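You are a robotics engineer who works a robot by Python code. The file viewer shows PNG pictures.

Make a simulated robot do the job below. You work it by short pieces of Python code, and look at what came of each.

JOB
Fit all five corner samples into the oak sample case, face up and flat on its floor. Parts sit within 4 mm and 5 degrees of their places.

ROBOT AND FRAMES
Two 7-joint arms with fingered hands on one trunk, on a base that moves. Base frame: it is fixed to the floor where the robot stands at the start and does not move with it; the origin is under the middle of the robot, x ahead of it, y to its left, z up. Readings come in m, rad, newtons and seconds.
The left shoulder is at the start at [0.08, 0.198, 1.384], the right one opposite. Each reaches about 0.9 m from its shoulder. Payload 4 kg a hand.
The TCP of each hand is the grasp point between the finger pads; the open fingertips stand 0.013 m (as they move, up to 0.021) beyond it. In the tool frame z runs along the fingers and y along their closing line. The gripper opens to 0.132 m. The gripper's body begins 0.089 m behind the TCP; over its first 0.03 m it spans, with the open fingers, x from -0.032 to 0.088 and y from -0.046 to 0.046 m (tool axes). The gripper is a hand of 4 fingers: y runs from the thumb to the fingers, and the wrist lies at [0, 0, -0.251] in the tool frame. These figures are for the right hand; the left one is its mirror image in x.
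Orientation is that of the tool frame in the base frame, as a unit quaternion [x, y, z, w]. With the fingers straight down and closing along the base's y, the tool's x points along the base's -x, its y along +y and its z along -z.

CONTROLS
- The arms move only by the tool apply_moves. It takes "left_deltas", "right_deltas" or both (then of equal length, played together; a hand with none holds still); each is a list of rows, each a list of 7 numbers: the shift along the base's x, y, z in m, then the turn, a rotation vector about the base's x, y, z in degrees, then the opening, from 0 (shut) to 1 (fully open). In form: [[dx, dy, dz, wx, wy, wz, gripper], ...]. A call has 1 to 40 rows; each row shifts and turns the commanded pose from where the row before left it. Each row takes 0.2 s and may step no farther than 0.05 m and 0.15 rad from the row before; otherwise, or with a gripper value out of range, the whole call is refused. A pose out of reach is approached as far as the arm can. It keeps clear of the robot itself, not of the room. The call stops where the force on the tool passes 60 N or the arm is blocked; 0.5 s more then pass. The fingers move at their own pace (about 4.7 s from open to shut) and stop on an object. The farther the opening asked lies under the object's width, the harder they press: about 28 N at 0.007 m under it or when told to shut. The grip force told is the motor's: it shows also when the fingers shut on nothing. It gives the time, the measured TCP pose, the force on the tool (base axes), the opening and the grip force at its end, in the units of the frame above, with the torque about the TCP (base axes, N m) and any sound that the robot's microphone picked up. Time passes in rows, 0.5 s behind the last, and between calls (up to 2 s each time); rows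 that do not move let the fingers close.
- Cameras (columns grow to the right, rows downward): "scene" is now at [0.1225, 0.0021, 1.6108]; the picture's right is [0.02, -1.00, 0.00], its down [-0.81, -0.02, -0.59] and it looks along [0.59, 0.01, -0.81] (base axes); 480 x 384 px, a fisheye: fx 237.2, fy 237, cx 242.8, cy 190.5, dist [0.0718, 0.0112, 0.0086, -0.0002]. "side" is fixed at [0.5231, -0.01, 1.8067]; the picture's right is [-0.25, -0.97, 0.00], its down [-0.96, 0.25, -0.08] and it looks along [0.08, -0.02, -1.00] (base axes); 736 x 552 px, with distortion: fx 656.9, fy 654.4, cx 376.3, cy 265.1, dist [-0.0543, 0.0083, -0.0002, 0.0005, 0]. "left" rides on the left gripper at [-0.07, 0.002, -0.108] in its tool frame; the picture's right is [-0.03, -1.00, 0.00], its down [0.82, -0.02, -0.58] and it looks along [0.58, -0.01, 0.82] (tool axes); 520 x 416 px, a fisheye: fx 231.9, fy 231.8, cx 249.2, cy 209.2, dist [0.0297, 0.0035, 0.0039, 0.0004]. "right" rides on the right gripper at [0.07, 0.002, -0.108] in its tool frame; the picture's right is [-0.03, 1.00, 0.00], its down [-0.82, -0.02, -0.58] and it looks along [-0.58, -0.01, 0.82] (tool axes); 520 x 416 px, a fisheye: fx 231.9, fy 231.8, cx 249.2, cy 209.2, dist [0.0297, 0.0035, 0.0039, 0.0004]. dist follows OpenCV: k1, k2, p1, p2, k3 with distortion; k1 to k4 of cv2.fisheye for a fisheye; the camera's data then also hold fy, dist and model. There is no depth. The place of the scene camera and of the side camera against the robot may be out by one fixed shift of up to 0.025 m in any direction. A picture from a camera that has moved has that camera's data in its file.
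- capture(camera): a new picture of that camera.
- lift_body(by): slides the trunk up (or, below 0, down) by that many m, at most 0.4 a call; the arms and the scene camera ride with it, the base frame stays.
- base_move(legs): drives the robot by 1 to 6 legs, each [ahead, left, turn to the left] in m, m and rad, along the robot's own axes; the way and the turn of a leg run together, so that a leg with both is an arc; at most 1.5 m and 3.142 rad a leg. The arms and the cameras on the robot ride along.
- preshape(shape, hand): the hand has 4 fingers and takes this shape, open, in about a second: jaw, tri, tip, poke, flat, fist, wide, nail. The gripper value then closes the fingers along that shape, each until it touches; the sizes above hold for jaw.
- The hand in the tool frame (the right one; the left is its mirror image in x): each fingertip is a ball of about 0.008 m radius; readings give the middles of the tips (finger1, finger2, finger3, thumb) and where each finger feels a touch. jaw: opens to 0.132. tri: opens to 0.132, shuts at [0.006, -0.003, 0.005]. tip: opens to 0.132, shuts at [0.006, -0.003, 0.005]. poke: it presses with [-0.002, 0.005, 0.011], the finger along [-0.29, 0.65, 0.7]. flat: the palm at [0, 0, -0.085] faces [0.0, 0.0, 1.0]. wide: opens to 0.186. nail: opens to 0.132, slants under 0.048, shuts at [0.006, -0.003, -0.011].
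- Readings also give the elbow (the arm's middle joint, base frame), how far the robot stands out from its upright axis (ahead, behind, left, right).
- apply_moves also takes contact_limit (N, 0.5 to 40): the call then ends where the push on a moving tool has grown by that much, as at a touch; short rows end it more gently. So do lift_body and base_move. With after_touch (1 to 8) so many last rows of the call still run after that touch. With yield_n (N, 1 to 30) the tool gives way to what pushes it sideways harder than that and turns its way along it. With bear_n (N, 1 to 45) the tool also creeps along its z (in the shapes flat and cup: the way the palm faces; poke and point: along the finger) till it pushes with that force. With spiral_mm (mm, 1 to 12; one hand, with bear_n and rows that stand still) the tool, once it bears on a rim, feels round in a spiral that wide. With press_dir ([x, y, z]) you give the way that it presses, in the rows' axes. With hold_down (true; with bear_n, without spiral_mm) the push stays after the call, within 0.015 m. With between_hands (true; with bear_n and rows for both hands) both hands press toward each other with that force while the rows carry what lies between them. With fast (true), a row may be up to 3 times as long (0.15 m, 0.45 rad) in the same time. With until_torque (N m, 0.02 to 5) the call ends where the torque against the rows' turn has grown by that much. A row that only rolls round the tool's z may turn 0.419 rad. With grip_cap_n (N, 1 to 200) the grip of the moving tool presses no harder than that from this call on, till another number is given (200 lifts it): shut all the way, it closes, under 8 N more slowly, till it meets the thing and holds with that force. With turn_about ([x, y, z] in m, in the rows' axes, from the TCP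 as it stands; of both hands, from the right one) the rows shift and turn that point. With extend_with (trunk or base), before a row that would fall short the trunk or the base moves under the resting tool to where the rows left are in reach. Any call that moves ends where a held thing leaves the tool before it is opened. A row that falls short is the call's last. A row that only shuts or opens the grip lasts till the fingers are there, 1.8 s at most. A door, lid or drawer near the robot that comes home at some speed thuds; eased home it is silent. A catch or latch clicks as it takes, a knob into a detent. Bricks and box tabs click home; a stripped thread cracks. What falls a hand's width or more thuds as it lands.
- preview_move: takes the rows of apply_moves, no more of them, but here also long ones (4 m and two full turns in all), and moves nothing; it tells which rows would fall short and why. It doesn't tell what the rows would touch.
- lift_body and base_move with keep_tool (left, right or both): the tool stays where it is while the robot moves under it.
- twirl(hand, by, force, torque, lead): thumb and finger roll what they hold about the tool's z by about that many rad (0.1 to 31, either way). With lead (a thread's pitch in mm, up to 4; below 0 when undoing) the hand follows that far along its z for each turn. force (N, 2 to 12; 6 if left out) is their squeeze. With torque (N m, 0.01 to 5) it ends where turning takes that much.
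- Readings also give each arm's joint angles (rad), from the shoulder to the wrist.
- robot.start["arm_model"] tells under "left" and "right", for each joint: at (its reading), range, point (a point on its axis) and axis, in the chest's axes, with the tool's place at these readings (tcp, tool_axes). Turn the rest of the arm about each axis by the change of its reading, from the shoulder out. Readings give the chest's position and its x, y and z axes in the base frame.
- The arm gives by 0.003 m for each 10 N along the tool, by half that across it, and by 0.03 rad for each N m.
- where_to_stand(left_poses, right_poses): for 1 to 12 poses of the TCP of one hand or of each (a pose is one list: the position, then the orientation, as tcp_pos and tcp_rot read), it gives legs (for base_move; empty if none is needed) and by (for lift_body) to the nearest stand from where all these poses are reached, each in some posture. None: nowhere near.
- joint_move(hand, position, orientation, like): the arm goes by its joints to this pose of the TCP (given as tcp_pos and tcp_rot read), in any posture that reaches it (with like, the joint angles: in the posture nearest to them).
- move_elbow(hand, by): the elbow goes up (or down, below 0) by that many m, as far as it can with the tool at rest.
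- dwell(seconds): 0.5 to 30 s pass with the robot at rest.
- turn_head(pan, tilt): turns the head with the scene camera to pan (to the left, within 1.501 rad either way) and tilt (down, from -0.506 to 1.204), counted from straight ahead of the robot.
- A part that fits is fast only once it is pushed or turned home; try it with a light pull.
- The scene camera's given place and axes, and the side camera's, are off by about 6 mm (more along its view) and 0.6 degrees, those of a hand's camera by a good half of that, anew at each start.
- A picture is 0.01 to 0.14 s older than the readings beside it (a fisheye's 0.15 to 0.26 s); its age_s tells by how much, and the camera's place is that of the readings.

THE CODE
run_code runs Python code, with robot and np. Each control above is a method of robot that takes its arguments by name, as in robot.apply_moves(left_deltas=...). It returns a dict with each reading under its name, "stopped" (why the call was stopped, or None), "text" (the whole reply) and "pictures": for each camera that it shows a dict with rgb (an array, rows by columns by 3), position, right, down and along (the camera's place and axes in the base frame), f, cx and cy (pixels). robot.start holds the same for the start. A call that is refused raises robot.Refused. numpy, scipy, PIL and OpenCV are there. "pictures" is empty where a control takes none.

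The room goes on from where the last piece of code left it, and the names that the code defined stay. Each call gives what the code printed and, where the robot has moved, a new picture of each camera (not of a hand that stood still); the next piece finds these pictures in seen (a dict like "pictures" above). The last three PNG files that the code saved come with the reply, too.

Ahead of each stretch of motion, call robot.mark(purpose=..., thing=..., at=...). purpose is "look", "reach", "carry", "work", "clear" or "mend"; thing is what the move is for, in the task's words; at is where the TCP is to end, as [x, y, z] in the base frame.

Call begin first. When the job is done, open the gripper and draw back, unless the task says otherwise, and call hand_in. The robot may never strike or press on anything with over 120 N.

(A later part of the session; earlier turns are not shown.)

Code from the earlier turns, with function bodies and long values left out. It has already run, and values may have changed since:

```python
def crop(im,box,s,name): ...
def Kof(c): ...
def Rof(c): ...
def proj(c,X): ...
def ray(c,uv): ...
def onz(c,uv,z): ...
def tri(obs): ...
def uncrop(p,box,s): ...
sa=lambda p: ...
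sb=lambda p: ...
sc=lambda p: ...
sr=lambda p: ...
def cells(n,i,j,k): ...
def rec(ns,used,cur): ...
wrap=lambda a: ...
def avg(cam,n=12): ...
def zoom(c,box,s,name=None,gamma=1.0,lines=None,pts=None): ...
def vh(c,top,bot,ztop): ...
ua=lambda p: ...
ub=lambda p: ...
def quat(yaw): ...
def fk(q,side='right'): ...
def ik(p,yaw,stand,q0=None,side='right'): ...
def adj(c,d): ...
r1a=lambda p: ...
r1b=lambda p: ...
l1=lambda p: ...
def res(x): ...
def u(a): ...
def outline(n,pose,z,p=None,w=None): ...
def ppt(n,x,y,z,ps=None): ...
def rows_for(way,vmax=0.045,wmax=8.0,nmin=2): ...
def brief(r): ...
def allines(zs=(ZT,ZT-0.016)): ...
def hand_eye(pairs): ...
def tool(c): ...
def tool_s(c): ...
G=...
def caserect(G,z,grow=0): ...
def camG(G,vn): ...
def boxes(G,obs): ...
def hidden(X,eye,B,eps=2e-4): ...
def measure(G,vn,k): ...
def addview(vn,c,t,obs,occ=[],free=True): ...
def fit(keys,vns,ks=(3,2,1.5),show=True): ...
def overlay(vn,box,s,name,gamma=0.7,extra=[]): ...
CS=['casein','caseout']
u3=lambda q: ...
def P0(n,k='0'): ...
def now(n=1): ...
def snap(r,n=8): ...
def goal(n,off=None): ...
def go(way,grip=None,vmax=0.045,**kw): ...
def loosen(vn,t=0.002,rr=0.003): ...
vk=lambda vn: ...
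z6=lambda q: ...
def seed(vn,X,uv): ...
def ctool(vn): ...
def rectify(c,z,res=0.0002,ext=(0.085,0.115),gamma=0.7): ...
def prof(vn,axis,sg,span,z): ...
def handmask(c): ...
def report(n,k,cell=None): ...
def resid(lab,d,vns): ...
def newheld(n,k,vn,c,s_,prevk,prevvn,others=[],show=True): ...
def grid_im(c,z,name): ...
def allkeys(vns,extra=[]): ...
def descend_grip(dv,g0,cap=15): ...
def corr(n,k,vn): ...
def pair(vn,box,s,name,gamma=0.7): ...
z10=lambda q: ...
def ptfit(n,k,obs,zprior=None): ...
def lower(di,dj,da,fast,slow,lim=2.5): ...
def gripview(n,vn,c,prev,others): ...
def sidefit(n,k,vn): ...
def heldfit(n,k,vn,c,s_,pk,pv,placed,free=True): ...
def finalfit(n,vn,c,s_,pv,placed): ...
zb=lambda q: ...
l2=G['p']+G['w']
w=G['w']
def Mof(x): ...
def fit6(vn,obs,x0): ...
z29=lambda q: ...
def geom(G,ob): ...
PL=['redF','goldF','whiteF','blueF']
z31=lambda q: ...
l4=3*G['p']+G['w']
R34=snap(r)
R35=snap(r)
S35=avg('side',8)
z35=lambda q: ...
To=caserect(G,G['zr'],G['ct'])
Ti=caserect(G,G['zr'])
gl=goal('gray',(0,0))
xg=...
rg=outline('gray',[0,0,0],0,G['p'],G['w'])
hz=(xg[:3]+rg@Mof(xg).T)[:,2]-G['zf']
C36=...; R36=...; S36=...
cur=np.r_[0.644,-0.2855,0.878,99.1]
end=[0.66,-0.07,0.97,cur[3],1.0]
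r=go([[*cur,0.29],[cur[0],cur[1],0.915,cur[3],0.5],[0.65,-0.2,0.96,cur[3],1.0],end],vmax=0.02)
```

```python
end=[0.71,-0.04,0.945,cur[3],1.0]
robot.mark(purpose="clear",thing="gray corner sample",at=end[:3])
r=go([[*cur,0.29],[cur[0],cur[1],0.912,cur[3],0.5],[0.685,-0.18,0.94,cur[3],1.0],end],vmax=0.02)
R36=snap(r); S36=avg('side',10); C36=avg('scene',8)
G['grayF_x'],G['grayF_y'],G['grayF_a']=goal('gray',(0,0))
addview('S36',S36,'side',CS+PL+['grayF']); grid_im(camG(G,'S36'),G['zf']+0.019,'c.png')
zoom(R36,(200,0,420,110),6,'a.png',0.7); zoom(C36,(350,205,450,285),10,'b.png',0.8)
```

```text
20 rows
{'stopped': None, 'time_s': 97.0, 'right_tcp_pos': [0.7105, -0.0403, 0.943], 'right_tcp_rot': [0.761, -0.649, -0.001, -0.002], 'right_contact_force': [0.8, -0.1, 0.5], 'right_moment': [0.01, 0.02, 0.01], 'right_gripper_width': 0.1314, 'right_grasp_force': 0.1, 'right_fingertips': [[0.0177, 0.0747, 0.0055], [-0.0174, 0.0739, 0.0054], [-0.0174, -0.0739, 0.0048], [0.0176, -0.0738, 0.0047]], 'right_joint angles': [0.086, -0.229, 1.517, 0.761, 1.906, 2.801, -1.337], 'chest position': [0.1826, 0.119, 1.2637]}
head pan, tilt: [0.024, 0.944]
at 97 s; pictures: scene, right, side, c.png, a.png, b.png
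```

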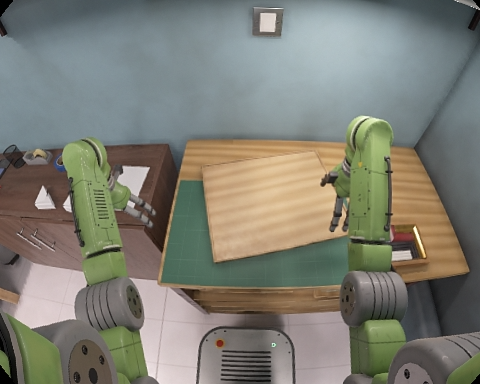

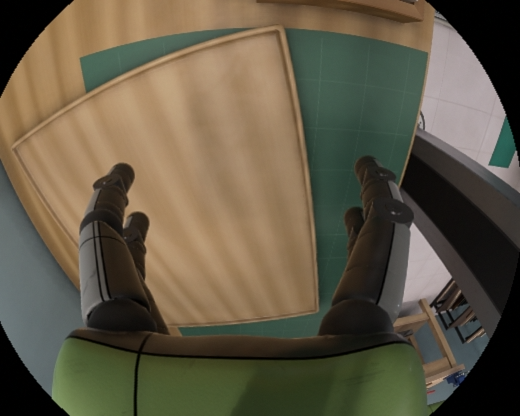

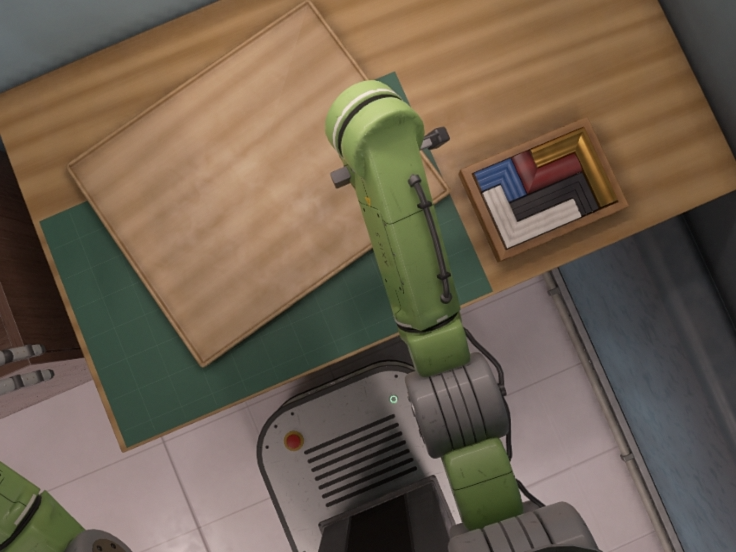

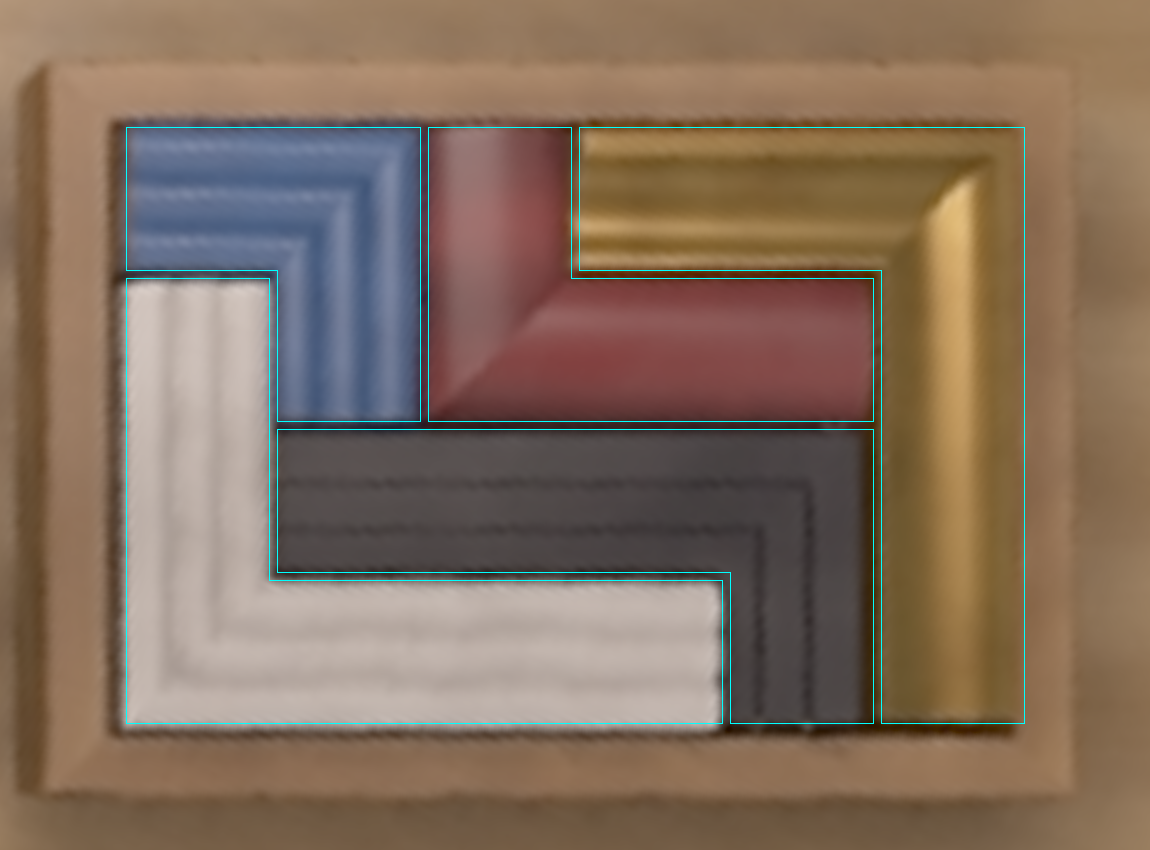

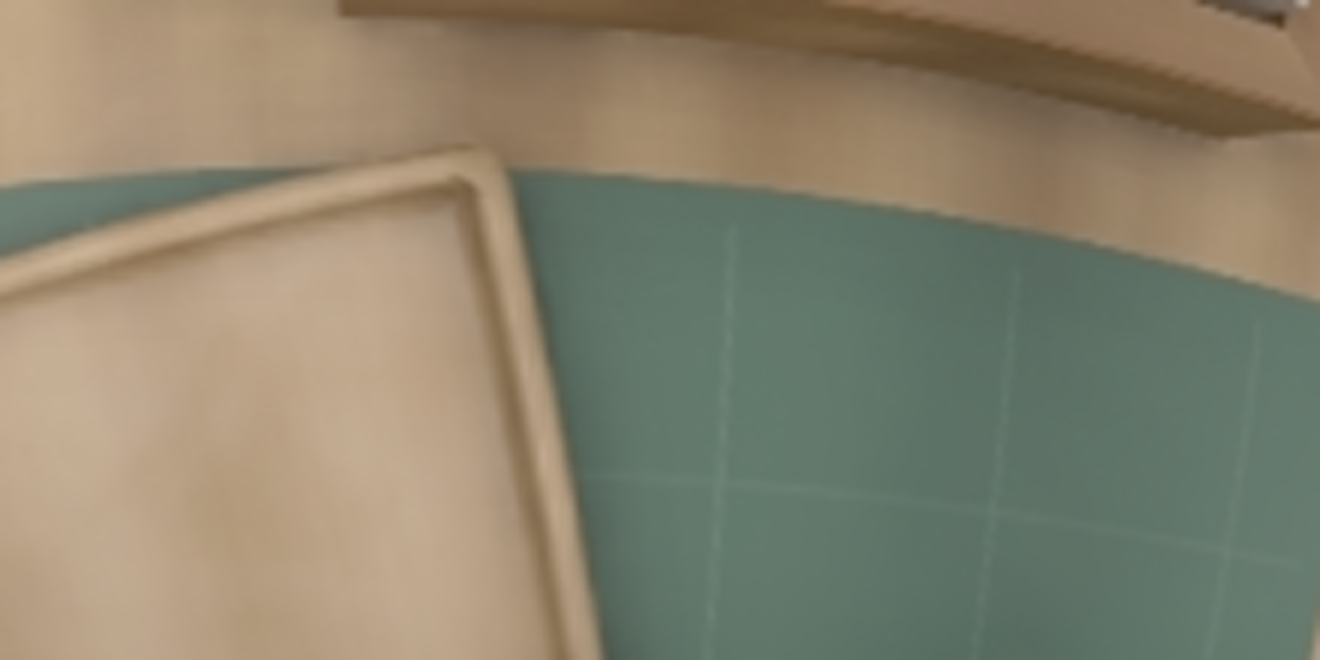

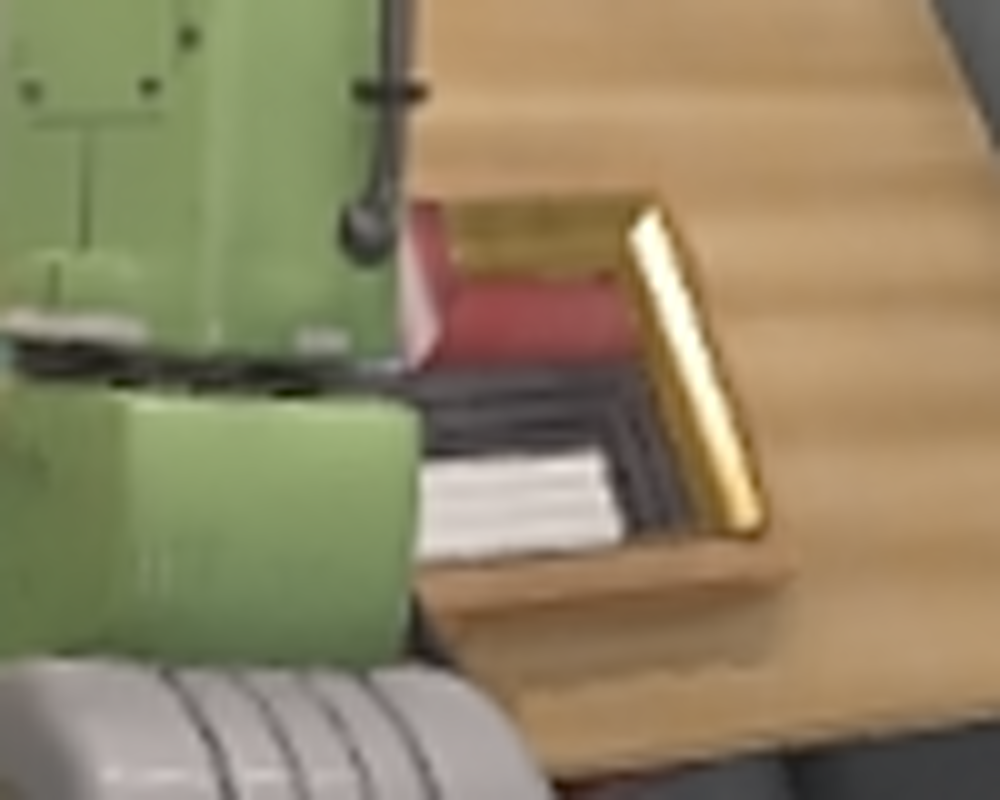

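Request:
hand_in()

```text
Handed in.
```

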